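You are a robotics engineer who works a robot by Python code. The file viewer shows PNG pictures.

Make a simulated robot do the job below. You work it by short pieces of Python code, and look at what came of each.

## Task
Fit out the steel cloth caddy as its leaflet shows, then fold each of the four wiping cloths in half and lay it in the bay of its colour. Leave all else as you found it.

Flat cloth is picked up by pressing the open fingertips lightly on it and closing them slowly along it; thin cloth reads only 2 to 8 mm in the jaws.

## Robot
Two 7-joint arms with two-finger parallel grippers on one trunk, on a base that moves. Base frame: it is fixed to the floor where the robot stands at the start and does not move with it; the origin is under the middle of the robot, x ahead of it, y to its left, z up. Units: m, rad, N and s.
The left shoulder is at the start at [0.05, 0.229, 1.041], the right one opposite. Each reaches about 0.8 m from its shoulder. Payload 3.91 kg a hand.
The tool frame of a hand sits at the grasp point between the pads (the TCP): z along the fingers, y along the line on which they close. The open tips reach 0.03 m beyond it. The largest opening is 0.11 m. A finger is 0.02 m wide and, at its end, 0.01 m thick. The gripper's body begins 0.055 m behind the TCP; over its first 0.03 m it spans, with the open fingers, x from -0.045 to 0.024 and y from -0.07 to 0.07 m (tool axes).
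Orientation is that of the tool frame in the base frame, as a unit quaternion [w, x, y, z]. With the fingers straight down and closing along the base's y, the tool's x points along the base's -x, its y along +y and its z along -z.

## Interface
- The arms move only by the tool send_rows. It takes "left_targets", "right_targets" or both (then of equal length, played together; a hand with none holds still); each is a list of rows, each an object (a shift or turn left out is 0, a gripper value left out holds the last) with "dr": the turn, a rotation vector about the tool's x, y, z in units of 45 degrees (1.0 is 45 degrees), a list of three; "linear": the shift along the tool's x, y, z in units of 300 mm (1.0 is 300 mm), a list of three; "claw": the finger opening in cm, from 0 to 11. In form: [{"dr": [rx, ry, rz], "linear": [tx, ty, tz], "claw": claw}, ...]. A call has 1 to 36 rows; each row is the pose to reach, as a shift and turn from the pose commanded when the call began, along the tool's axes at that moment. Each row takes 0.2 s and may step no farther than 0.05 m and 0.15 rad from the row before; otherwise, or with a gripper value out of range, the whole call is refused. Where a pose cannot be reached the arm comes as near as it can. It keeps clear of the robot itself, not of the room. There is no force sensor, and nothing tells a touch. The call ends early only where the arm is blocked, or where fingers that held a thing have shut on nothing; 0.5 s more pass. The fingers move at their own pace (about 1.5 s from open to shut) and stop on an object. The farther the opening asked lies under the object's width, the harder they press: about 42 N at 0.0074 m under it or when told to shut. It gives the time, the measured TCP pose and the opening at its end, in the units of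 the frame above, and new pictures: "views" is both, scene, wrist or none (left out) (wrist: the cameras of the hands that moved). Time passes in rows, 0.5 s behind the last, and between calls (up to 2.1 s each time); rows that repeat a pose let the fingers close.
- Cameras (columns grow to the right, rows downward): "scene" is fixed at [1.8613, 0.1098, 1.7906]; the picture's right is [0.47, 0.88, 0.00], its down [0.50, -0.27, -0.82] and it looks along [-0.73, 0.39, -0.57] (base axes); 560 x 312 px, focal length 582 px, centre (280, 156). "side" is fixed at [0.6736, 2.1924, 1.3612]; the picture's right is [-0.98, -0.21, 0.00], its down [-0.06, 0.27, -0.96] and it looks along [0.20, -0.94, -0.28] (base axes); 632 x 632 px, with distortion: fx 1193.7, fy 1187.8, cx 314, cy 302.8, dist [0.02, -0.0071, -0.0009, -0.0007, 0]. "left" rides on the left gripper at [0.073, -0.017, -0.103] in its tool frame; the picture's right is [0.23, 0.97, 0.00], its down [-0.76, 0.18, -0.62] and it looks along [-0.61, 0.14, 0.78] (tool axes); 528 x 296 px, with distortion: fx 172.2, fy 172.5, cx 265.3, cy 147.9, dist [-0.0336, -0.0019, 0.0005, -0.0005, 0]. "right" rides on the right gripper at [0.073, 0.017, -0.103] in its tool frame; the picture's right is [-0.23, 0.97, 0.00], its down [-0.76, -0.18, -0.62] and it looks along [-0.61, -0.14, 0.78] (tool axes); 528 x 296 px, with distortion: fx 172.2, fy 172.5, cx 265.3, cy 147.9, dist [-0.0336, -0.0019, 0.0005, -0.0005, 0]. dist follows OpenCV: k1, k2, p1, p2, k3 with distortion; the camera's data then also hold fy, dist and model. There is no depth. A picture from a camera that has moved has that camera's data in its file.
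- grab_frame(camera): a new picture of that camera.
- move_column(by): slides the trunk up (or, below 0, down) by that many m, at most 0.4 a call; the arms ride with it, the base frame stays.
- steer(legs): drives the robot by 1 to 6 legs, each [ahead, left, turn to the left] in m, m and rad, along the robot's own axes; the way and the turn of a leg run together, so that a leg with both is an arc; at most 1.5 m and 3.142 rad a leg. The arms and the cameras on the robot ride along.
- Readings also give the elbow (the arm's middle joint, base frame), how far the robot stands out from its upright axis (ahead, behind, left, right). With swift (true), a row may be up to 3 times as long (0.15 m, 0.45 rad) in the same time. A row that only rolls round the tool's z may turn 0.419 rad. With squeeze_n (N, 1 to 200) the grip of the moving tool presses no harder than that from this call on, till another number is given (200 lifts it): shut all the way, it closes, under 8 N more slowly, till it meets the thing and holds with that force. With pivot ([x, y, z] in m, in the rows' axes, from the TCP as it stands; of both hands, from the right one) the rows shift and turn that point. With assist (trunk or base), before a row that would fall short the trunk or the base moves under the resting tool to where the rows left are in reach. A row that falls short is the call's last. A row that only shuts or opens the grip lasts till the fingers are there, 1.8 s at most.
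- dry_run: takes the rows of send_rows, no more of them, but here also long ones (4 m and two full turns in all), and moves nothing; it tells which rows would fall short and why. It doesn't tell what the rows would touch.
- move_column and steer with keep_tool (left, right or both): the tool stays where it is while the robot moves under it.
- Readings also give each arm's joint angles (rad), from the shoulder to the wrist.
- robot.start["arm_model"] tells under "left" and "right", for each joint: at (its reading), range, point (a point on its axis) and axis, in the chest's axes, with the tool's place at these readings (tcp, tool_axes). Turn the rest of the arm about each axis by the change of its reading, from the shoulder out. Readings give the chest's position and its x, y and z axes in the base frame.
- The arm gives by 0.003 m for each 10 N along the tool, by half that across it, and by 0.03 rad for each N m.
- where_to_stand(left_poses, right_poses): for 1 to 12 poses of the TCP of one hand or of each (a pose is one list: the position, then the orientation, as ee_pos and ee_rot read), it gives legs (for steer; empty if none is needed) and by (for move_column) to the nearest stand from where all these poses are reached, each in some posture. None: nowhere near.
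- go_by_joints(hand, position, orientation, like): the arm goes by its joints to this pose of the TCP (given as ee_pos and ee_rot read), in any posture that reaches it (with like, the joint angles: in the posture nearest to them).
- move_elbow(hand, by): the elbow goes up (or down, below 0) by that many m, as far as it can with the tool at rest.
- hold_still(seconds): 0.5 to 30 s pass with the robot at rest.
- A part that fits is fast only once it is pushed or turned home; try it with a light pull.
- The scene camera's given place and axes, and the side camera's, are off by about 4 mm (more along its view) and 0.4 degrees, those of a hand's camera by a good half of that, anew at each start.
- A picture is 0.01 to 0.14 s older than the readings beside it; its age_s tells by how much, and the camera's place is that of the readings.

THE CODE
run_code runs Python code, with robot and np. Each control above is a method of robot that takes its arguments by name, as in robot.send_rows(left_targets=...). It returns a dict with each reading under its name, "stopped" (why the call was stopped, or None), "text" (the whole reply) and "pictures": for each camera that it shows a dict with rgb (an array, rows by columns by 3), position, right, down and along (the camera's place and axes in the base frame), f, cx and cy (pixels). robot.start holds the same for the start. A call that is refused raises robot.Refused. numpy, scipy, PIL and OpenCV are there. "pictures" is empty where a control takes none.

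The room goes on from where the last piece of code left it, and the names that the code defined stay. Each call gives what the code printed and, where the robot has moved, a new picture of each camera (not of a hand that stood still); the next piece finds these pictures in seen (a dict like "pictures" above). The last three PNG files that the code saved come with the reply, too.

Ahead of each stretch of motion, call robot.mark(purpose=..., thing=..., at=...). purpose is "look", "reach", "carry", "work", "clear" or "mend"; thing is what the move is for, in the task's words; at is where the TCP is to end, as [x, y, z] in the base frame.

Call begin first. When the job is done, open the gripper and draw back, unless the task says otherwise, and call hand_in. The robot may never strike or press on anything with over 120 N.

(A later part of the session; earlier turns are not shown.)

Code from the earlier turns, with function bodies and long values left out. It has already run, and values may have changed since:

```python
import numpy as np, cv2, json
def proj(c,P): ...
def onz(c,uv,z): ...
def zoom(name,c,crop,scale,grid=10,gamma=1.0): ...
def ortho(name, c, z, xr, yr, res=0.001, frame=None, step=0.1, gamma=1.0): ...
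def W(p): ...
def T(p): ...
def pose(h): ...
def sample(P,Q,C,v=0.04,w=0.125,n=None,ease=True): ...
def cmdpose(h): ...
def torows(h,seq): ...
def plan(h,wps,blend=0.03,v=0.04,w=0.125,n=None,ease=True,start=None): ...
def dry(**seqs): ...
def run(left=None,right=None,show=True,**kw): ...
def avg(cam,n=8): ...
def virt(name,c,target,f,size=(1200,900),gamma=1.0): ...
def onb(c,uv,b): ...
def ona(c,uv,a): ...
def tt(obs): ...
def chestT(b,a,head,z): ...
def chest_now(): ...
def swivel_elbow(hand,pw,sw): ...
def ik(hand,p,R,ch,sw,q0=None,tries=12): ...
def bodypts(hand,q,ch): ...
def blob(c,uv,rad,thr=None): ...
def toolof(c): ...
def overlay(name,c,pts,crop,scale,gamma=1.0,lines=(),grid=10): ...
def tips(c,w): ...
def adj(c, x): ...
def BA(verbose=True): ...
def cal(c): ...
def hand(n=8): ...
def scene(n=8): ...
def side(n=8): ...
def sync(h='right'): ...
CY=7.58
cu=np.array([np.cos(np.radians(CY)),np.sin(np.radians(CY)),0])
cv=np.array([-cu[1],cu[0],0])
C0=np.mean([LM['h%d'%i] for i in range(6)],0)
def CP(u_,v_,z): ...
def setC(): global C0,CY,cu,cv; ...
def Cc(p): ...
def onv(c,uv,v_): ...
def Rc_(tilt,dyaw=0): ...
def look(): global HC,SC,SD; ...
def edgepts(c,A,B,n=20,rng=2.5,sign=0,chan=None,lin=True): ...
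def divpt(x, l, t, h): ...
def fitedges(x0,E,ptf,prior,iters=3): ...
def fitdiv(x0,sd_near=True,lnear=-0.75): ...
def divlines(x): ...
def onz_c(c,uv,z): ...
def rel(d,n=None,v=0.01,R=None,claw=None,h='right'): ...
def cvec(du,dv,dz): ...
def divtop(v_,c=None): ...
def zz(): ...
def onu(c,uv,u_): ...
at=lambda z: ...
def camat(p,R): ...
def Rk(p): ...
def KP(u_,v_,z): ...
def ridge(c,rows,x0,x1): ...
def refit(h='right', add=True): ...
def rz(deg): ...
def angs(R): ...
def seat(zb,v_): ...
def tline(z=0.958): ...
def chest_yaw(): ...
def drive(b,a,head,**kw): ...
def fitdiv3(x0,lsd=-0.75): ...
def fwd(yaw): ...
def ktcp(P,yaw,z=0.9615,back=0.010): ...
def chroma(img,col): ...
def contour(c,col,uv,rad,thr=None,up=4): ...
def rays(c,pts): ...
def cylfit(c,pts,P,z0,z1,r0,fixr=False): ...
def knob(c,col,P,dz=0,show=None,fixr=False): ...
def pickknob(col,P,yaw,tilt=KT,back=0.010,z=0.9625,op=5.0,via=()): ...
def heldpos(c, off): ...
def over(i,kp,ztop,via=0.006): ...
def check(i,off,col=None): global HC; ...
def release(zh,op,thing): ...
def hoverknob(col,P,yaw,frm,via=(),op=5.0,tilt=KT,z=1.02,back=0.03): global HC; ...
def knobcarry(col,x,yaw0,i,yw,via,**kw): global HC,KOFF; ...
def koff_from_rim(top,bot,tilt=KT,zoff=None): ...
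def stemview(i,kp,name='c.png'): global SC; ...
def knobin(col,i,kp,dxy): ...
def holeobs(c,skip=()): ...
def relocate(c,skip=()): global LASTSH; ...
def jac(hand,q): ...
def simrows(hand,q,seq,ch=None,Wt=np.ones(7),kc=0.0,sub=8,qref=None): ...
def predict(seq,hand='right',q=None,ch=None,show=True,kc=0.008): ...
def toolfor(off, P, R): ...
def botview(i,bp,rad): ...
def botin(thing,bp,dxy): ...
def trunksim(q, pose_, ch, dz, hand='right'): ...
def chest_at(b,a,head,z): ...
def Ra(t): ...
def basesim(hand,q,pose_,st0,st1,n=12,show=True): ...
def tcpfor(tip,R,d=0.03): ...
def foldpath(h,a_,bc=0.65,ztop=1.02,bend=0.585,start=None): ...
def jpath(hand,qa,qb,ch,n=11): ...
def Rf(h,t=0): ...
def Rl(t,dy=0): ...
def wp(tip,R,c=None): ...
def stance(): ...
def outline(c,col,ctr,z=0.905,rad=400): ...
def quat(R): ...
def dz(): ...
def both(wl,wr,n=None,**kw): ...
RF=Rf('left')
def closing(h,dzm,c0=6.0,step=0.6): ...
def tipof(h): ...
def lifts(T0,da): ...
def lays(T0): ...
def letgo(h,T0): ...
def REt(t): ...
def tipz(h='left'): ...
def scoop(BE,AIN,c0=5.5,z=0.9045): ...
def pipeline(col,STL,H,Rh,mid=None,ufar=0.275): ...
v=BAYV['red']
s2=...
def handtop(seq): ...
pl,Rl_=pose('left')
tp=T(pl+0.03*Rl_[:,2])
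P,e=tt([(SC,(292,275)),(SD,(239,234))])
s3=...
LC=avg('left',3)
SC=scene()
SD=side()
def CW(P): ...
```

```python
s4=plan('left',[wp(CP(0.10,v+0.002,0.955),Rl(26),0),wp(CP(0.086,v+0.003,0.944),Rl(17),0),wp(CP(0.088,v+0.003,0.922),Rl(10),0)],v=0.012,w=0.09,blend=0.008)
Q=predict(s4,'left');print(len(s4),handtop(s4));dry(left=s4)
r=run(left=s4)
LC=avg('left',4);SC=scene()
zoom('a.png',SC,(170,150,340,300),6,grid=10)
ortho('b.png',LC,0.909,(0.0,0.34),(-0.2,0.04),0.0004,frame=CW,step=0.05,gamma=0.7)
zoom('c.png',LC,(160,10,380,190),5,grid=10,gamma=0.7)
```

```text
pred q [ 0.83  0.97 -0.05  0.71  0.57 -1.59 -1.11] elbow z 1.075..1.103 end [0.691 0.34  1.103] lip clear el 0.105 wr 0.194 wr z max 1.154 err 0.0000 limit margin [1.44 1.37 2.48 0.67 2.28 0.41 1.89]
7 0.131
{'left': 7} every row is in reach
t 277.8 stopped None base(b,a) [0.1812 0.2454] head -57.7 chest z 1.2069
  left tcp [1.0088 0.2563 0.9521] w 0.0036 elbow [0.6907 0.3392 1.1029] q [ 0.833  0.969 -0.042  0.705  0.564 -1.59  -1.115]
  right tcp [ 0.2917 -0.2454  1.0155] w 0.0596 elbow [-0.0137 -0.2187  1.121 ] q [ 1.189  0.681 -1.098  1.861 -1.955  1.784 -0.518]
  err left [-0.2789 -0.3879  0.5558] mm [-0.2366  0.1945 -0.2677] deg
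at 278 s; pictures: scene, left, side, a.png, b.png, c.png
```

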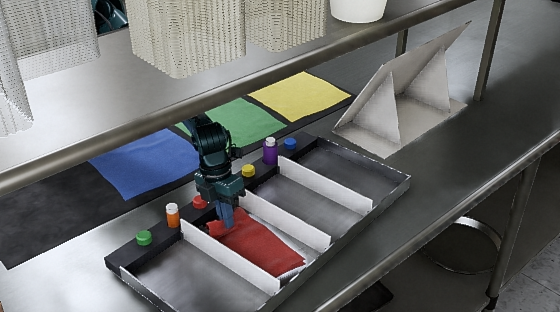

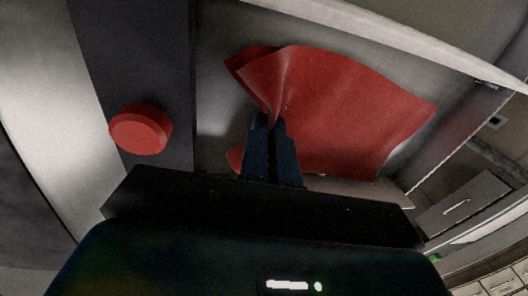

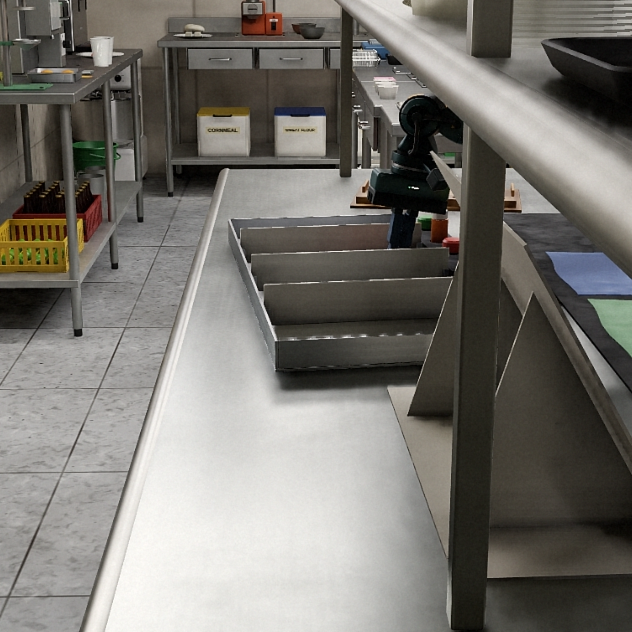

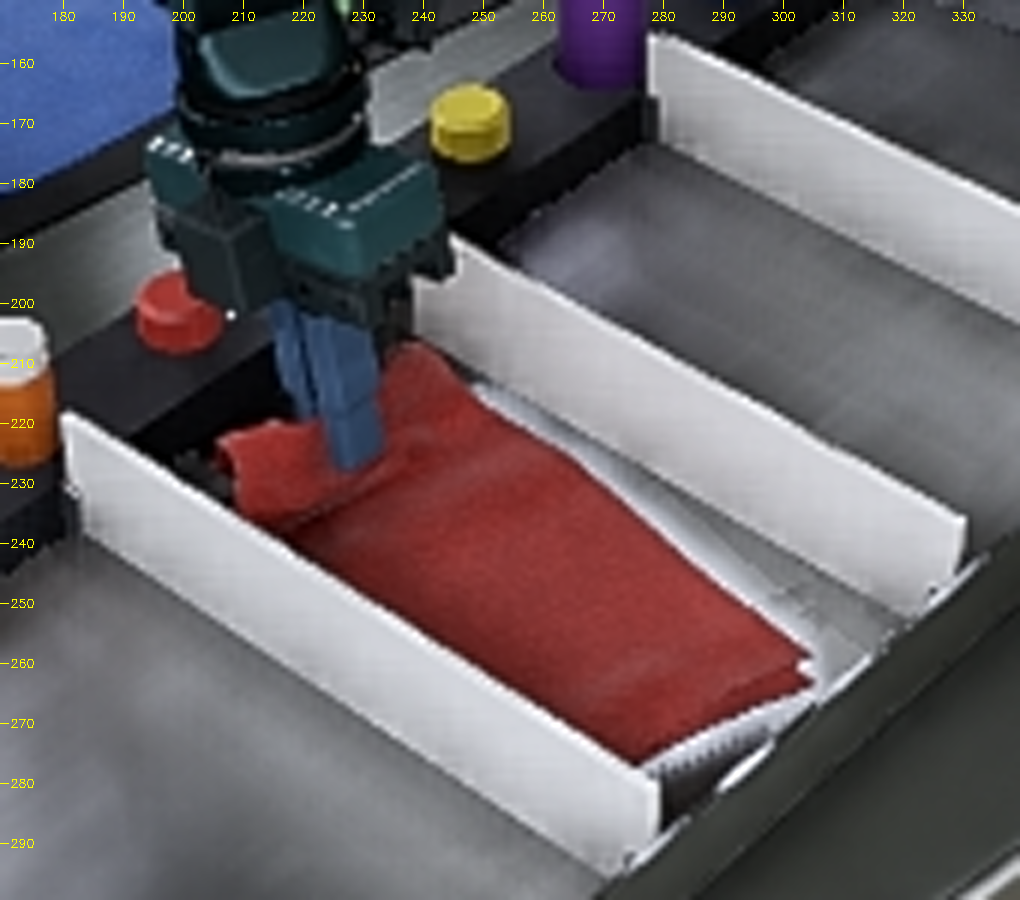

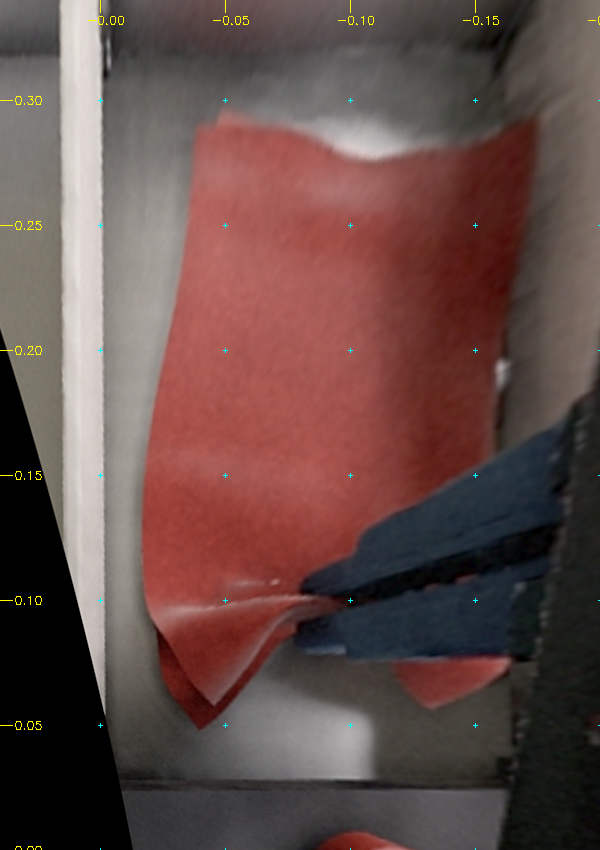

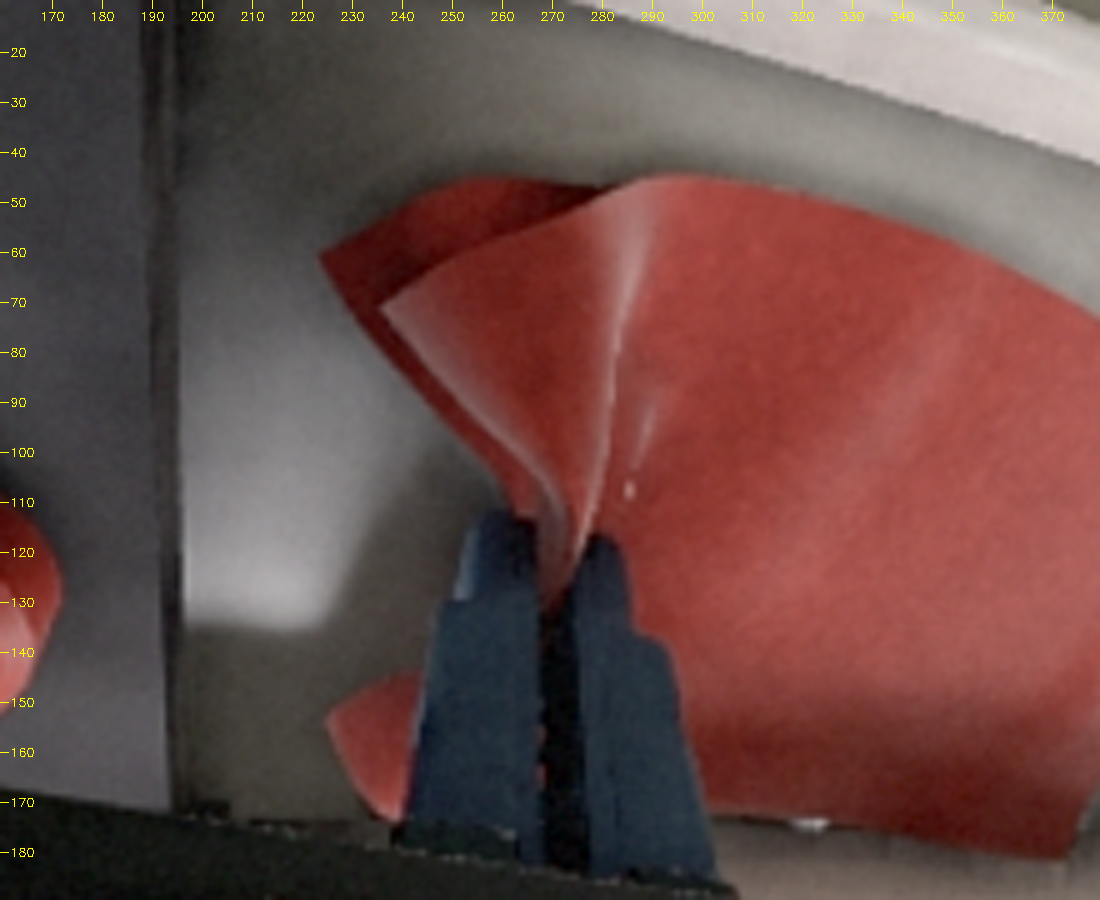

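```python
a=plan('left',[wp(CP(0.079,v+0.003,0.924),Rl(10),3.6)],n=1);a=[(a[0][0],a[0][1],3.6)]*3
b=plan('left',[wp(CP(0.078,v+0.003,0.96),Rl(14),4.5),wp(CP(0.06,v,1.0),Rl(28),5)],start=a[-1],v=0.022,blend=0.015)
s5=a+b;predict(s5,'left')
robot.mark(purpose='clear',thing='red wiping cloth',at=s5[-1][0].tolist())
r=run(left=s5);refit('left')
LC=avg('left',4);SC=scene()
zoom('a.png',SC,(170,150,340,300),6,grid=10)
ortho('b.png',LC,0.909,(0.0,0.34),(-0.2,0.04),0.0004,frame=CW,step=0.05,gamma=0.7)
zoom('c.png',LC,(160,10,380,190),5,grid=10,gamma=0.7)
```

```text
pred q [ 0.37  1.07  0.19  1.39  0.58 -1.67 -0.81] elbow z 1.078..1.094 end [0.668 0.41  1.078] lip clear el 0.114 wr 0.136 wr z max 1.194 err 0.0000 limit margin [1.33 1.38 2.38 0.77 2.25 0.33 1.93]
t 279.9 stopped None base(b,a) [0.1812 0.2454] head -57.7 chest z 1.2069
  left tcp [0.9732 0.2489 1.0267] w 0.0493 elbow [0.6671 0.4096 1.0771] q [ 0.37   1.063  0.195  1.396  0.572 -1.669 -0.812]
  right tcp [ 0.2917 -0.2453  1.0155] w 0.0596 elbow [-0.0137 -0.2187  1.121 ] q [ 1.189  0.681 -1.098  1.861 -1.955  1.784 -0.518]
  err left [0.223  0.0415 0.2116] mm [-0.1309 -0.1239 -0.1438] deg
at 280 s; pictures: scene, left, side, a.png, b.png, c.png
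```

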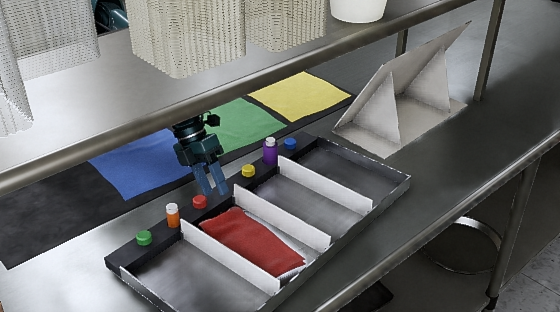

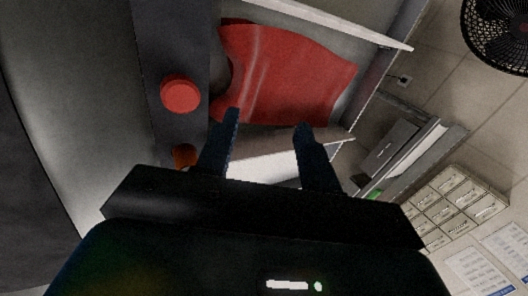

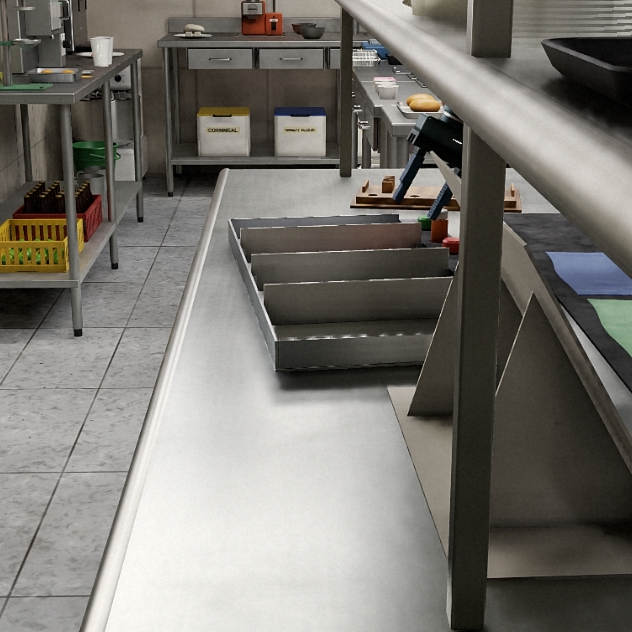

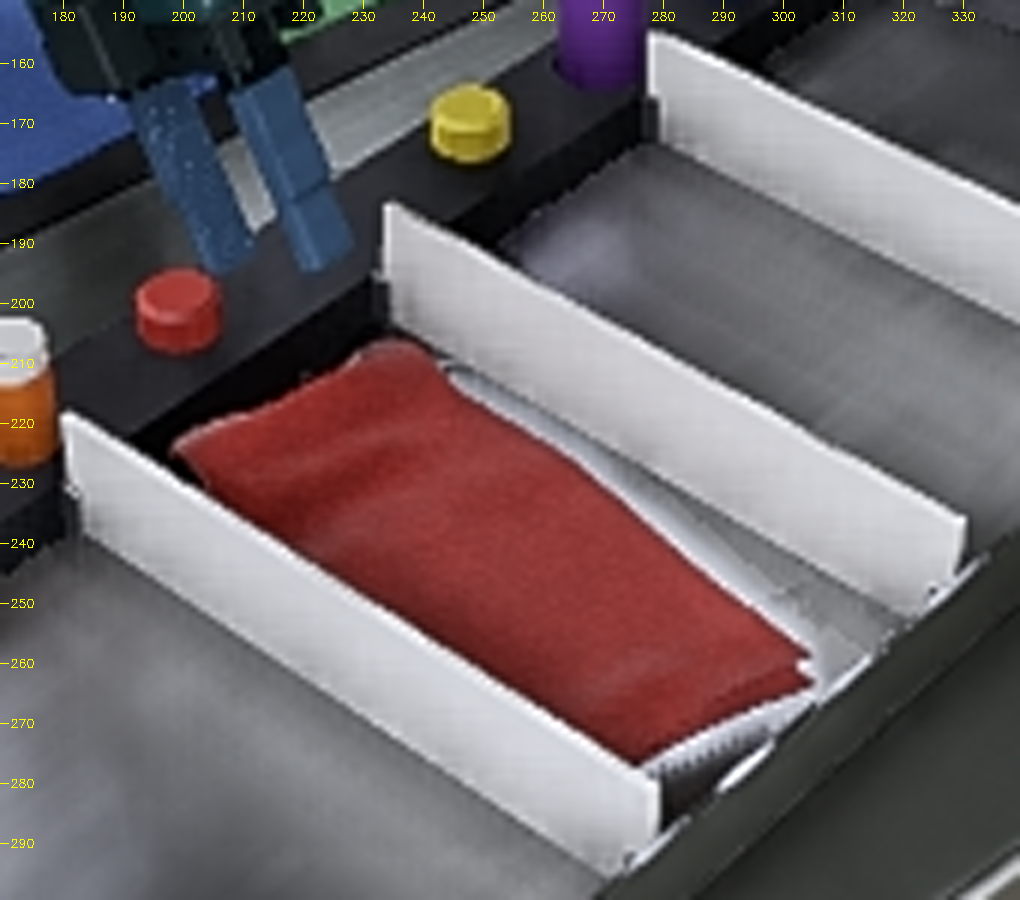

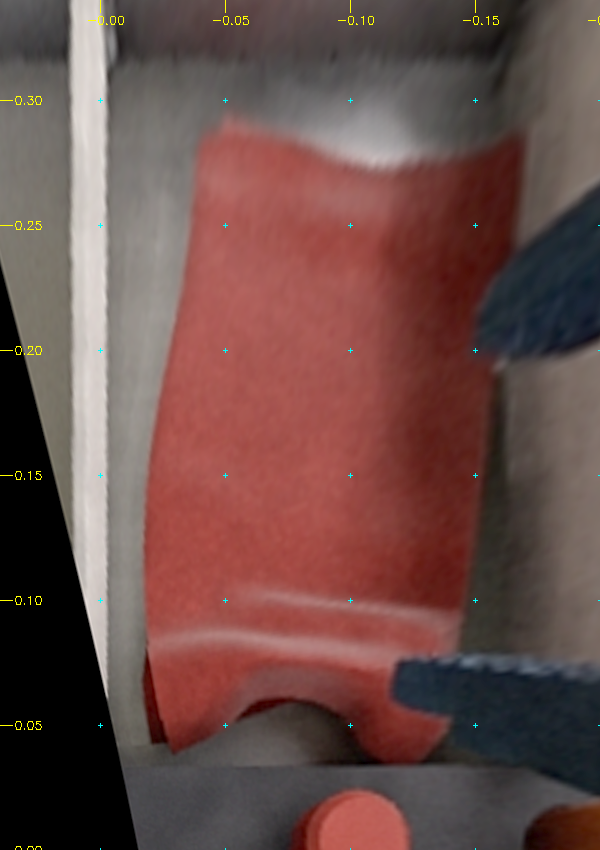

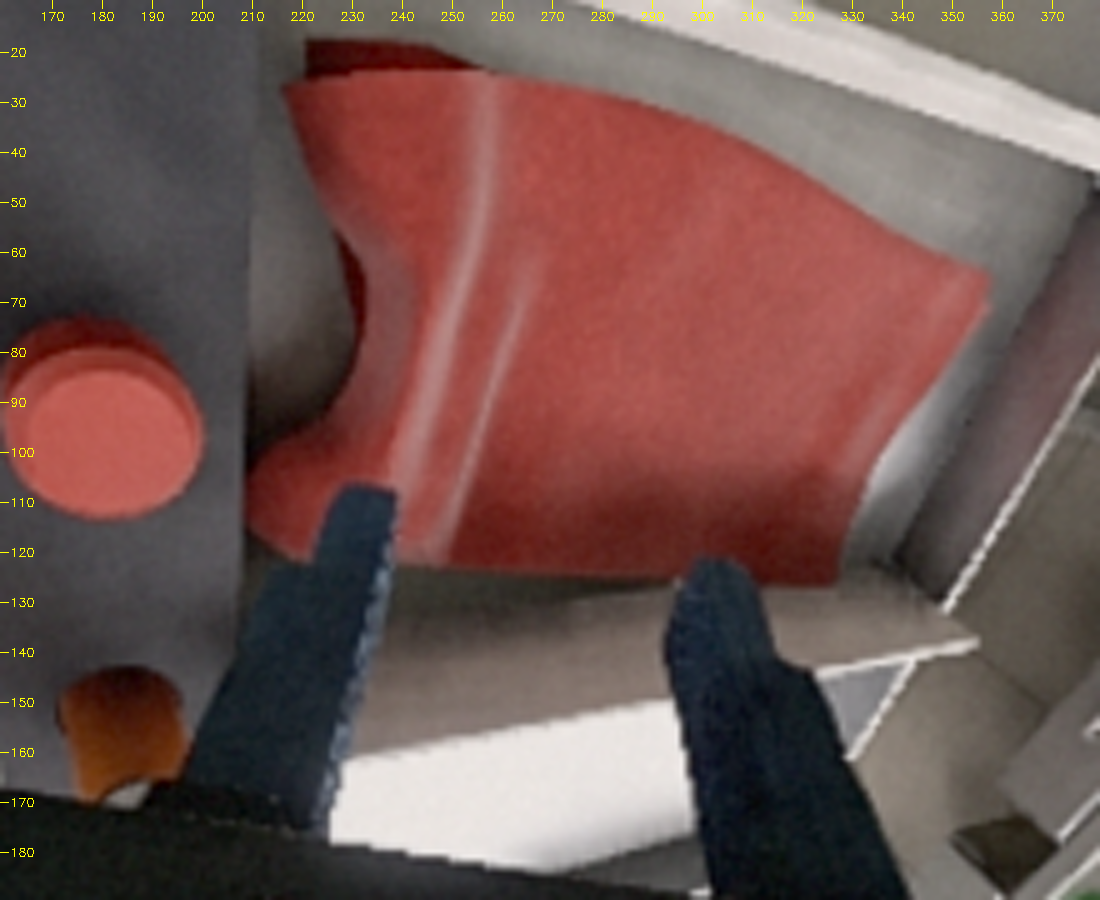

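```python
for uv in[(215,217),(206,221),(233,206.5)]:
    print(uv,[(z,Cc(T(onz(SC,uv,z)))[:2].round(3).tolist(),proj(LC,onz(SC,uv,z))[0].round().tolist()) for z in(0.91,0.92,0.93,0.94)])
STF2=(0.09,0.268,0,1.207)
for Pw,Rw in(((0.79,0.2,1.02),Rl(50,-25)),((0.8,0.25,1.02),Rl(50,-20)),((0.8,0.3,1.02),Rl(50,-15))):
    s=plan('left',[wp(CP(-0.03,v,1.015),Rl(42,-5),6),wp(Pw,Rw,6)],blend=0.02)
    Q=predict(s,'left');q1=basesim('left',Q[-1],s[-1],stance(),STF2)
    s2=plan('left',[((0.647,0.372,0.97),RF,6),((0.647,0.372,0.935),RF,6)],start=s[-1]);predict(s2,'left',q=q1,ch=chest_at(*STF2));print()
```

```text
(215, 217) [(0.91, [0.038, -0.072], [214.0, 71.0]), (0.92, [0.047, -0.08], [223.0, 82.0]), (0.93, [0.056, -0.087], [233.0, 93.0]), (0.94, [0.065, -0.095], [243.0, 103.0])]
(206, 221) [(0.91, [0.033, -0.095], [208.0, 91.0]), (0.92, [0.042, -0.103], [217.0, 101.0]), (0.93, [0.051, -0.11], [227.0, 111.0]), (0.94, [0.06, -0.118], [236.0, 120.0])]
(233, 206.5) [(0.91, [0.043, -0.017], [222.0, 13.0]), (0.92, [0.052, -0.026], [233.0, 27.0]), (0.93, [0.061, -0.034], [244.0, 41.0]), (0.94, [0.07, -0.042], [255.0, 54.0])]
pred q [-0.37  0.78  0.59  2.44  0.38 -1.61 -0.76] elbow z 1.003..1.068 end [0.558 0.496 1.003] lip clear el 0.144 wr 0.040 wr z max 1.192 err 0.0001 limit margin [0.59 1.19 1.98 0.07 2.3  0.29 2.24]
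basesim q [ 1.09 -0.11 -0.81  1.04  0.29 -1.13 -1.05] elbow z 1.010..1.079 bmax 0.57 [0.419 0.449 1.079] err 0.0000 marg [0.76 0.29 1.75 0.14 2.49 0.4  1.95] j2max 0.93
pred q [ 0.95  0.12 -0.66  1.18  0.62 -1.91 -0.99] elbow z 1.039..1.076 end [0.4   0.521 1.039] lip clear el 0.276 wr 0.057 wr z max 1.177 err 0.0000 limit margin [1.88 0.31 1.76 1.04 2.23 0.06 1.95]

pred q [-0.46  0.69  0.77  2.45  0.4  -1.59 -0.84] elbow z 0.994..1.069 end [0.526 0.511 0.994] lip clear el 0.143 wr 0.040 wr z max 1.192 err 0.0001 limit margin [0.49 1.09 1.79 0.06 2.3  0.29 2.17]
basesim q [ 1.07 -0.03 -0.78  1.1   0.26 -1.17 -1.02] elbow z 1.005..1.071 bmax 0.55 [0.418 0.473 1.071] err 0.0000 marg [0.63 0.37 1.78 0.12 2.48 0.41 1.98] j2max 0.93
pred q [ 0.94  0.11 -0.65  1.18  0.61 -1.92 -0.99] elbow z 1.038..1.069 end [0.4   0.52  1.038] lip clear el 0.280 wr 0.056 wr z max 1.177 err 0.0000 limit margin [1.9  0.38 1.79 1.1  2.24 0.06 1.98]

pred q [-0.54  0.59  0.93  2.47  0.42 -1.58 -0.9 ] elbow z 0.986..1.068 end [0.492 0.522 0.986] lip clear el 0.144 wr 0.040 wr z max 1.192 err 0.0001 limit margin [0.42 0.99 1.63 0.04 2.3  0.29 2.1 ]
basesim q [ 1.03  0.06 -0.75  1.21  0.24 -1.23 -0.98] elbow z 0.995..1.060 bmax 0.52 [0.413 0.501 1.06 ] err 0.0000 marg [0.53 0.46 1.82 0.09 2.47 0.41 2.02] j2max 0.92
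pred q [ 0.94  0.11 -0.64  1.18  0.61 -1.92 -1.  ] elbow z 1.038..1.059 end [0.399 0.519 1.038] lip clear el 0.290 wr 0.056 wr z max 1.177 err 0.0000 limit margin [1.9  0.46 1.83 1.15 2.25 0.05 2.  ]
at 280 s; pictures: none, as the robot has not moved
```

```python
vs=-0.083
a=plan('left',[wp(CP(0.055,vs,0.962),Rl(8),0.6),wp(CP(0.054,vs,0.94),Rl(5),0)],v=0.02,blend=0.01)
a=[(p,R,0) for p,R,c in a]
b=plan('left',[wp(CP(0.057,vs,0.931),Rl(5),0),wp(CP(0.073,vs,0.921),Rl(5),0),wp(CP(0.068,vs,0.913),Rl(5),0),wp(CP(0.058,vs,0.9095),Rl(5),0),wp(CP(0.05,vs,0.9095),Rl(5),0)],start=a[-1],v=0.008,blend=0.0,ease=False)
s=a+b;print(len(a),len(b));predict(s,'left');dry(left=s)
robot.mark(purpose='work',thing='red wiping cloth',at=s[-1][0].tolist())
r=run(left=s);print(dz())
LC=avg('left',4);SC=scene()
zoom('a.png',SC,(170,150,340,300),6,grid=10)
zoom('c.png',LC,(160,10,380,190),5,grid=10,gamma=0.7)
```

```text
6 8
pred q [ 0.68  0.98 -0.    0.87  0.67 -1.7  -1.02] elbow z 1.079..1.110 end [0.682 0.356 1.084] lip clear el 0.098 wr 0.145 wr z max 1.194 err 0.0001 limit margin [1.37 1.36 2.4  0.62 2.19 0.23 1.88]
{'left': 14} every row is in reach
t 283.0 stopped None base(b,a) [0.1812 0.2454] head -57.7 chest z 1.2069
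  left tcp [0.9737 0.2473 0.9421] w 0.0 elbow [0.6817 0.3579 1.0831] q [ 0.67   0.976  0.012  0.883  0.667 -1.7   -1.016]
  right tcp [ 0.2915 -0.2453  1.0154] w 0.0596 elbow [-0.0137 -0.2187  1.121 ] q [ 1.187  0.681 -1.098  1.861 -1.955  1.784 -0.518]
  err left [-0.943   0.2613  2.7142] mm [-0.1134 -0.4285 -0.0608] deg
{'right': np.float64(0.2), 'left': np.float64(2.7)}
at 283 s; pictures: scene, left, side, a.png, c.png
```

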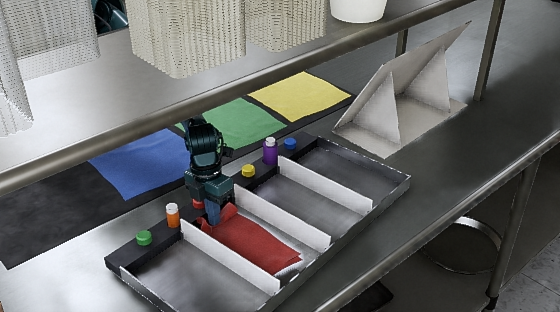

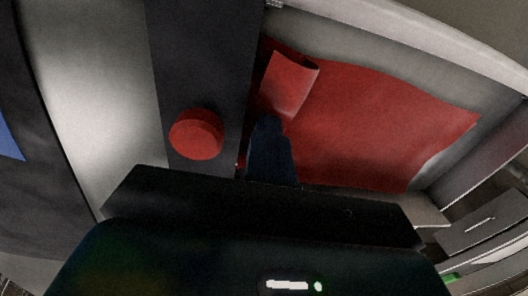

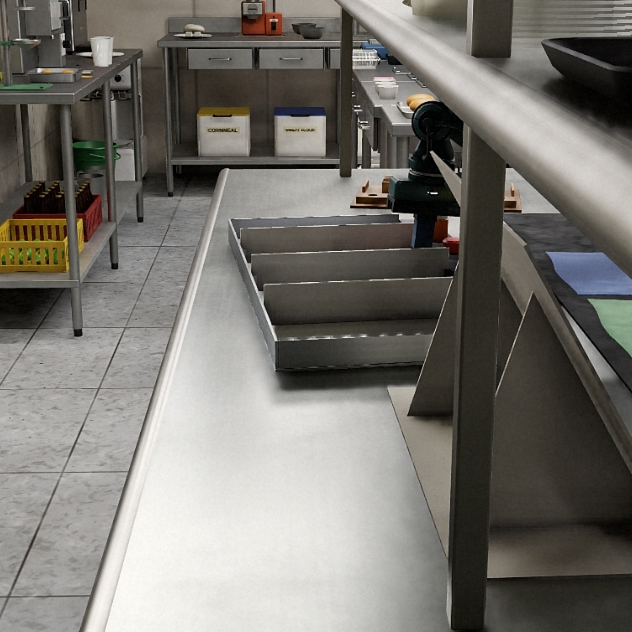

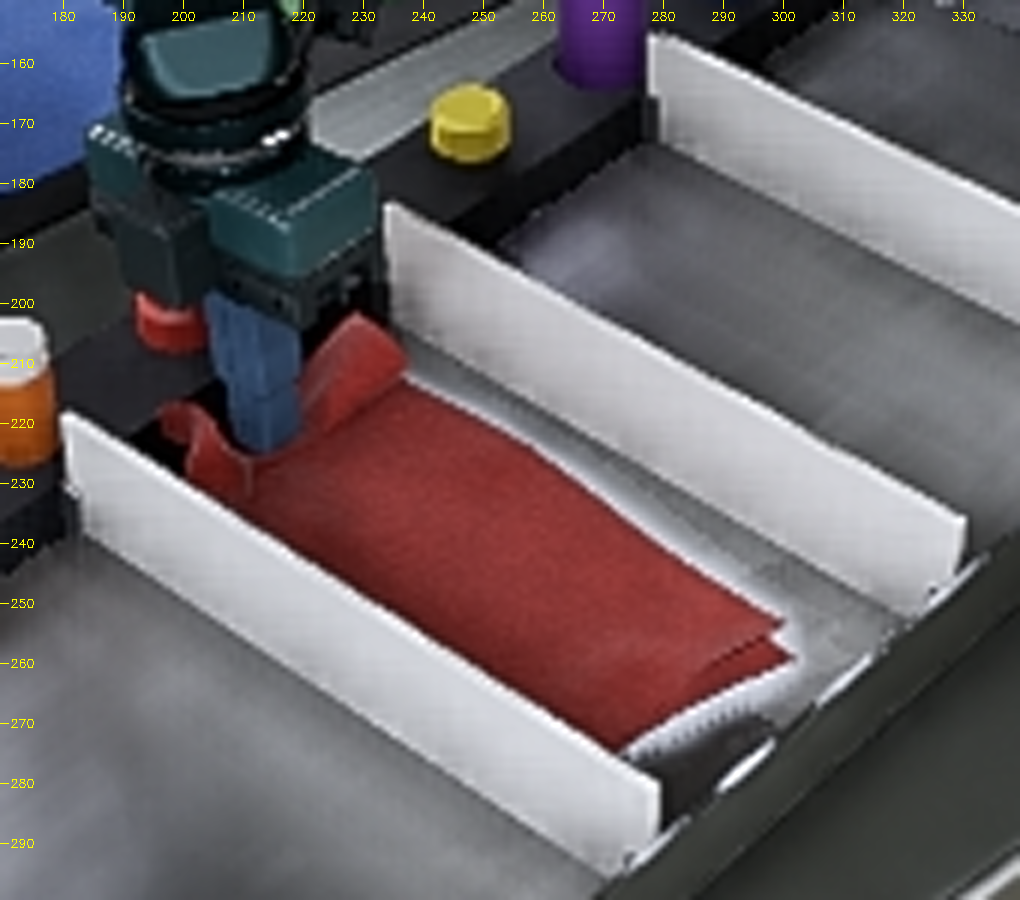

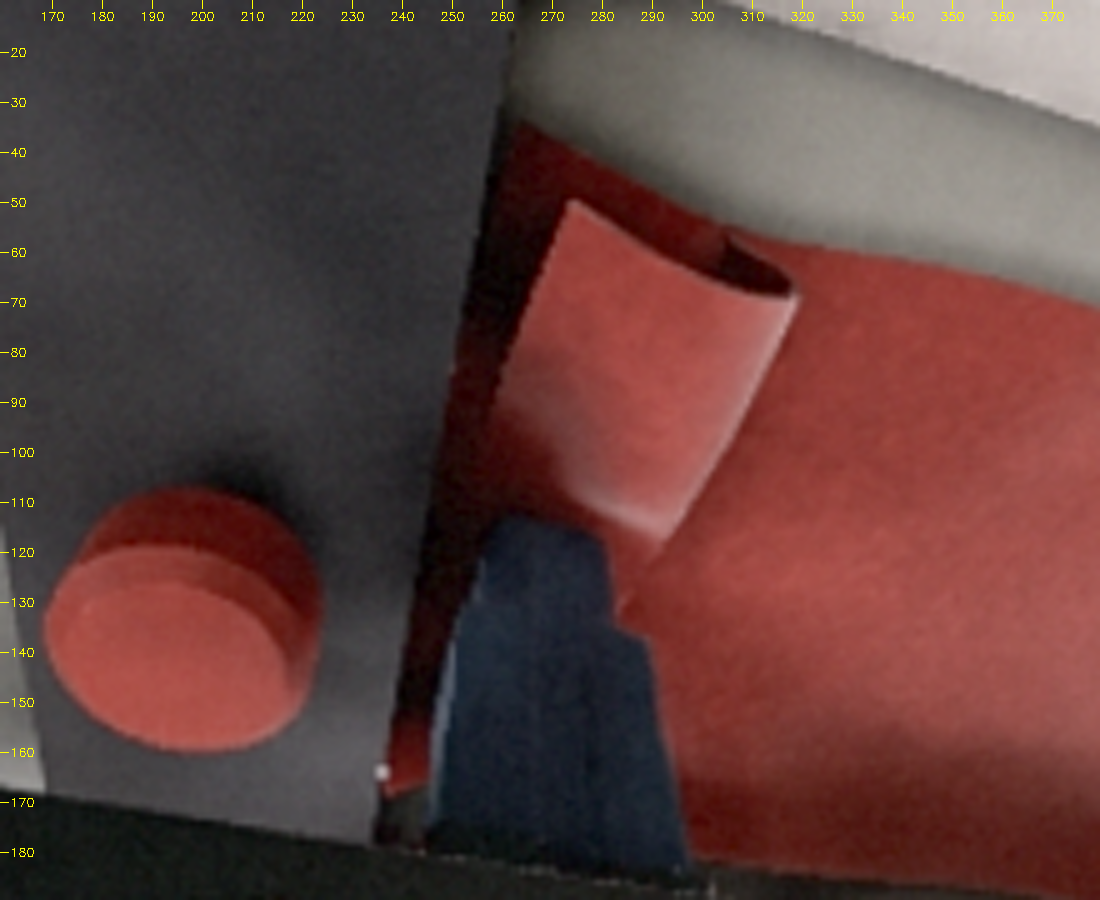

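```python
s=plan('left',[wp(CP(0.053,vs,0.925),Rl(5),0),wp(CP(0.07,vs,0.965),Rl(6),3)],v=0.02,blend=0.008)
s=[(p,R,0 if i<2 else 3) for i,(p,R,c) in enumerate(s)]
robot.mark(purpose='mend',thing='red wiping cloth',at=s[-1][0].tolist())
r=run(left=s);refit('left')
LC=avg('left',6);SC=scene()
zoom('a.png',SC,(170,150,340,300),6,grid=10)
ortho('b.png',LC,0.909,(0.0,0.34),(-0.2,0.04),0.0004,frame=CW,step=0.05,gamma=0.7)
zoom('c.png',LC,(160,10,380,190),5,grid=10,gamma=0.7)
```

```text
t 284.3 stopped None base(b,a) [0.1812 0.2454] head -57.7 chest z 1.2069
  left tcp [0.994  0.2504 0.9946] w 0.03 elbow [0.6958 0.3402 1.119 ] q [ 0.911  0.998 -0.084  0.756  0.6   -1.752 -1.091]
  right tcp [ 0.2918 -0.2454  1.0155] w 0.0596 elbow [-0.0137 -0.2187  1.121 ] q [ 1.189  0.681 -1.098  1.861 -1.955  1.784 -0.518]
  err left [-0.0138  0.7241 -0.2357] mm [-0.269   0.2399  0.0938] deg
at 284 s; pictures: scene, left, side, a.png, b.png, c.png
```

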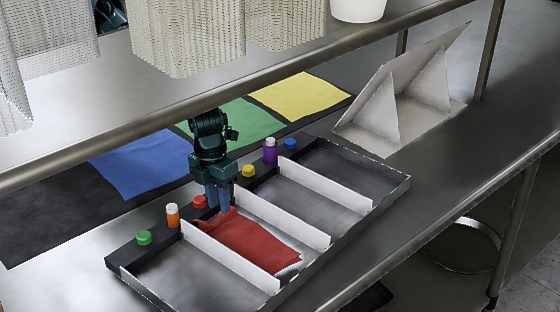

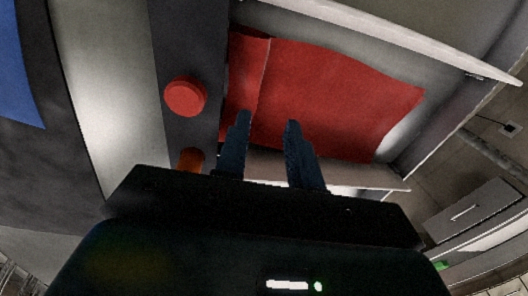

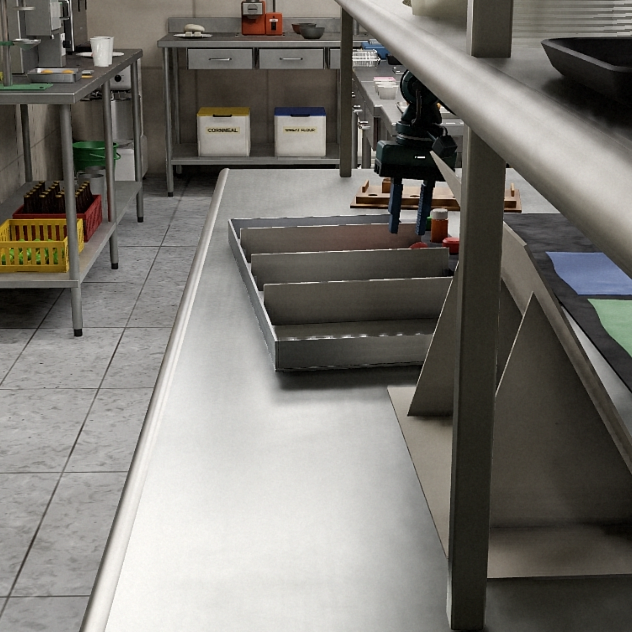

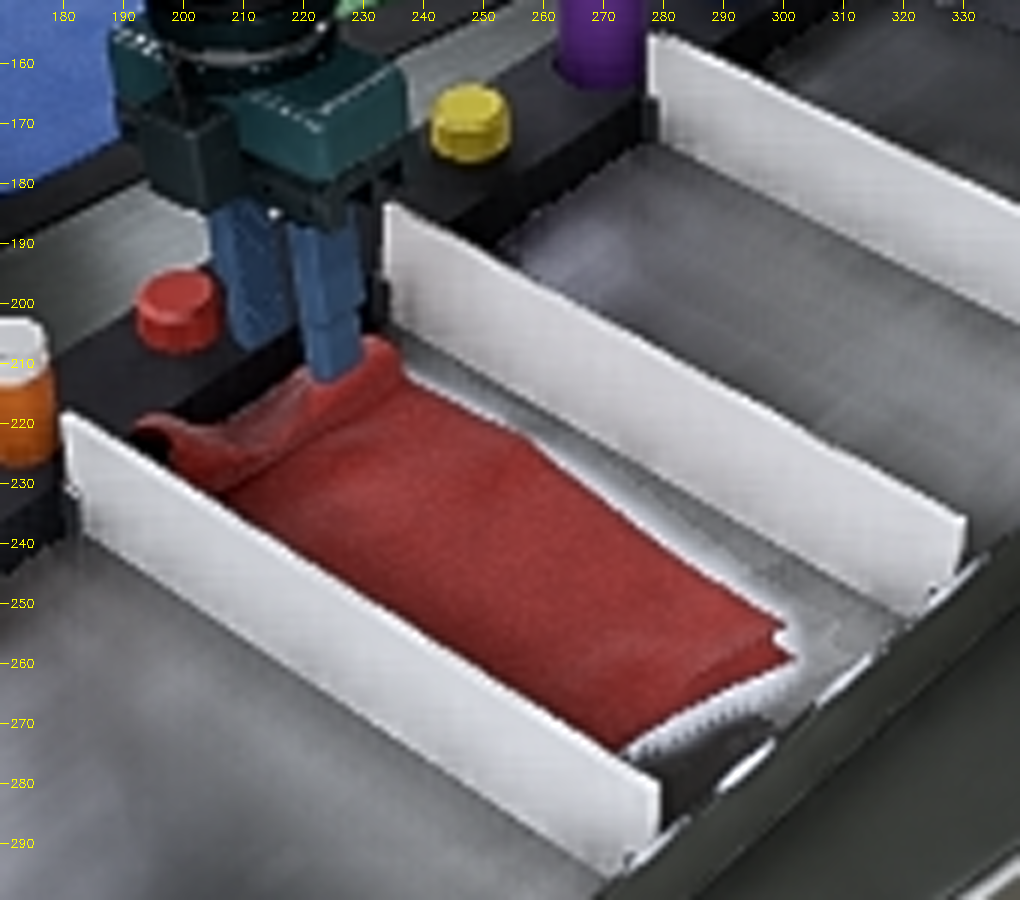

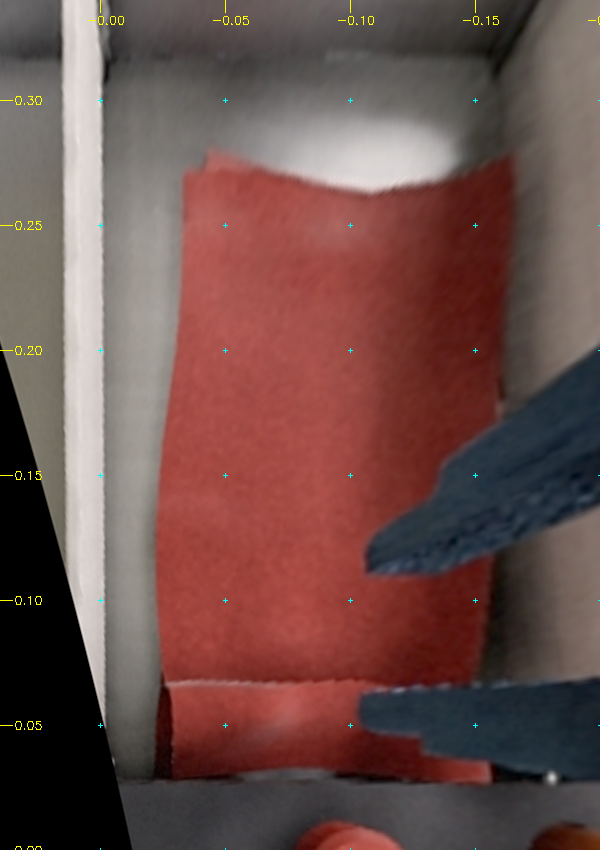

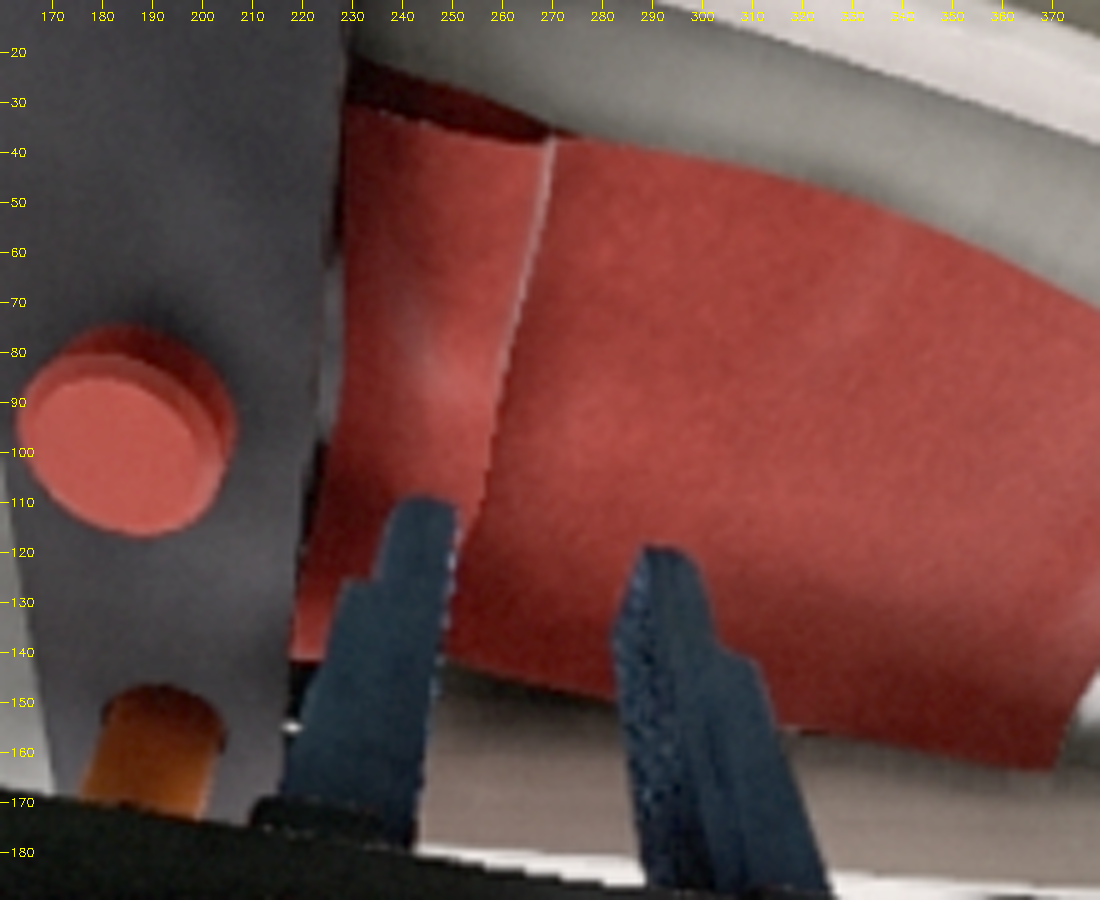

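```python
vs=-0.088
a=plan('left',[wp(CP(0.125,vs,0.955),Rl(28),0),wp(CP(0.15,vs,0.925),Rl(36),0),wp(CP(0.151,vs,0.9135),Rl(36),0)],v=0.018,blend=0.01)
a=[(p,R,0) for p,R,c in a]
b=plan('left',[wp(CP(0.177,vs+0.004,0.9135),Rl(36),0)],start=a[-1],v=0.007)
s=a+b;print(len(a),len(b));predict(s,'left');dry(left=s)
robot.mark(purpose='mend',thing='red wiping cloth',at=s[-1][0].tolist())
r=run(left=s);print(dz())
LC=avg('left',4);SC=scene()
zoom('a.png',SC,(170,150,340,300),6,grid=10)
ortho('b.png',LC,0.909,(0.0,0.34),(-0.2,0.04),0.0004,frame=CW,step=0.05,gamma=0.7)
zoom('c.png',LC,(100,10,380,190),4,grid=10,gamma=0.7)
```

```text
8 6
pred q [ 0.8   0.95 -0.13  0.62  0.4  -1.06 -1.02] elbow z 1.074..1.114 end [0.688 0.335 1.094] lip clear el 0.095 wr 0.215 wr z max 1.181 err 0.0000 limit margin [1.56 1.35 2.44 0.59 2.27 0.3  1.93]
{'left': 14} every row is in reach
t 287.4 stopped None base(b,a) [0.1812 0.2454] head -57.7 chest z 1.207
  left tcp [1.0855 0.2599 0.94  ] w 0.0 elbow [0.6875 0.3347 1.094 ] q [ 0.805  0.942 -0.119  0.625  0.393 -1.065 -1.03 ]
  right tcp [ 0.2914 -0.2454  1.0155] w 0.0596 elbow [-0.0137 -0.2187  1.121 ] q [ 1.189  0.681 -1.098  1.861 -1.955  1.784 -0.518]
  err left [-0.281  -0.8598  2.2295] mm [-0.024  -0.0089 -0.2194] deg
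{'right': np.float64(0.3), 'left': np.float64(2.2)}
at 287 s; pictures: scene, left, side, a.png, b.png, c.png
```

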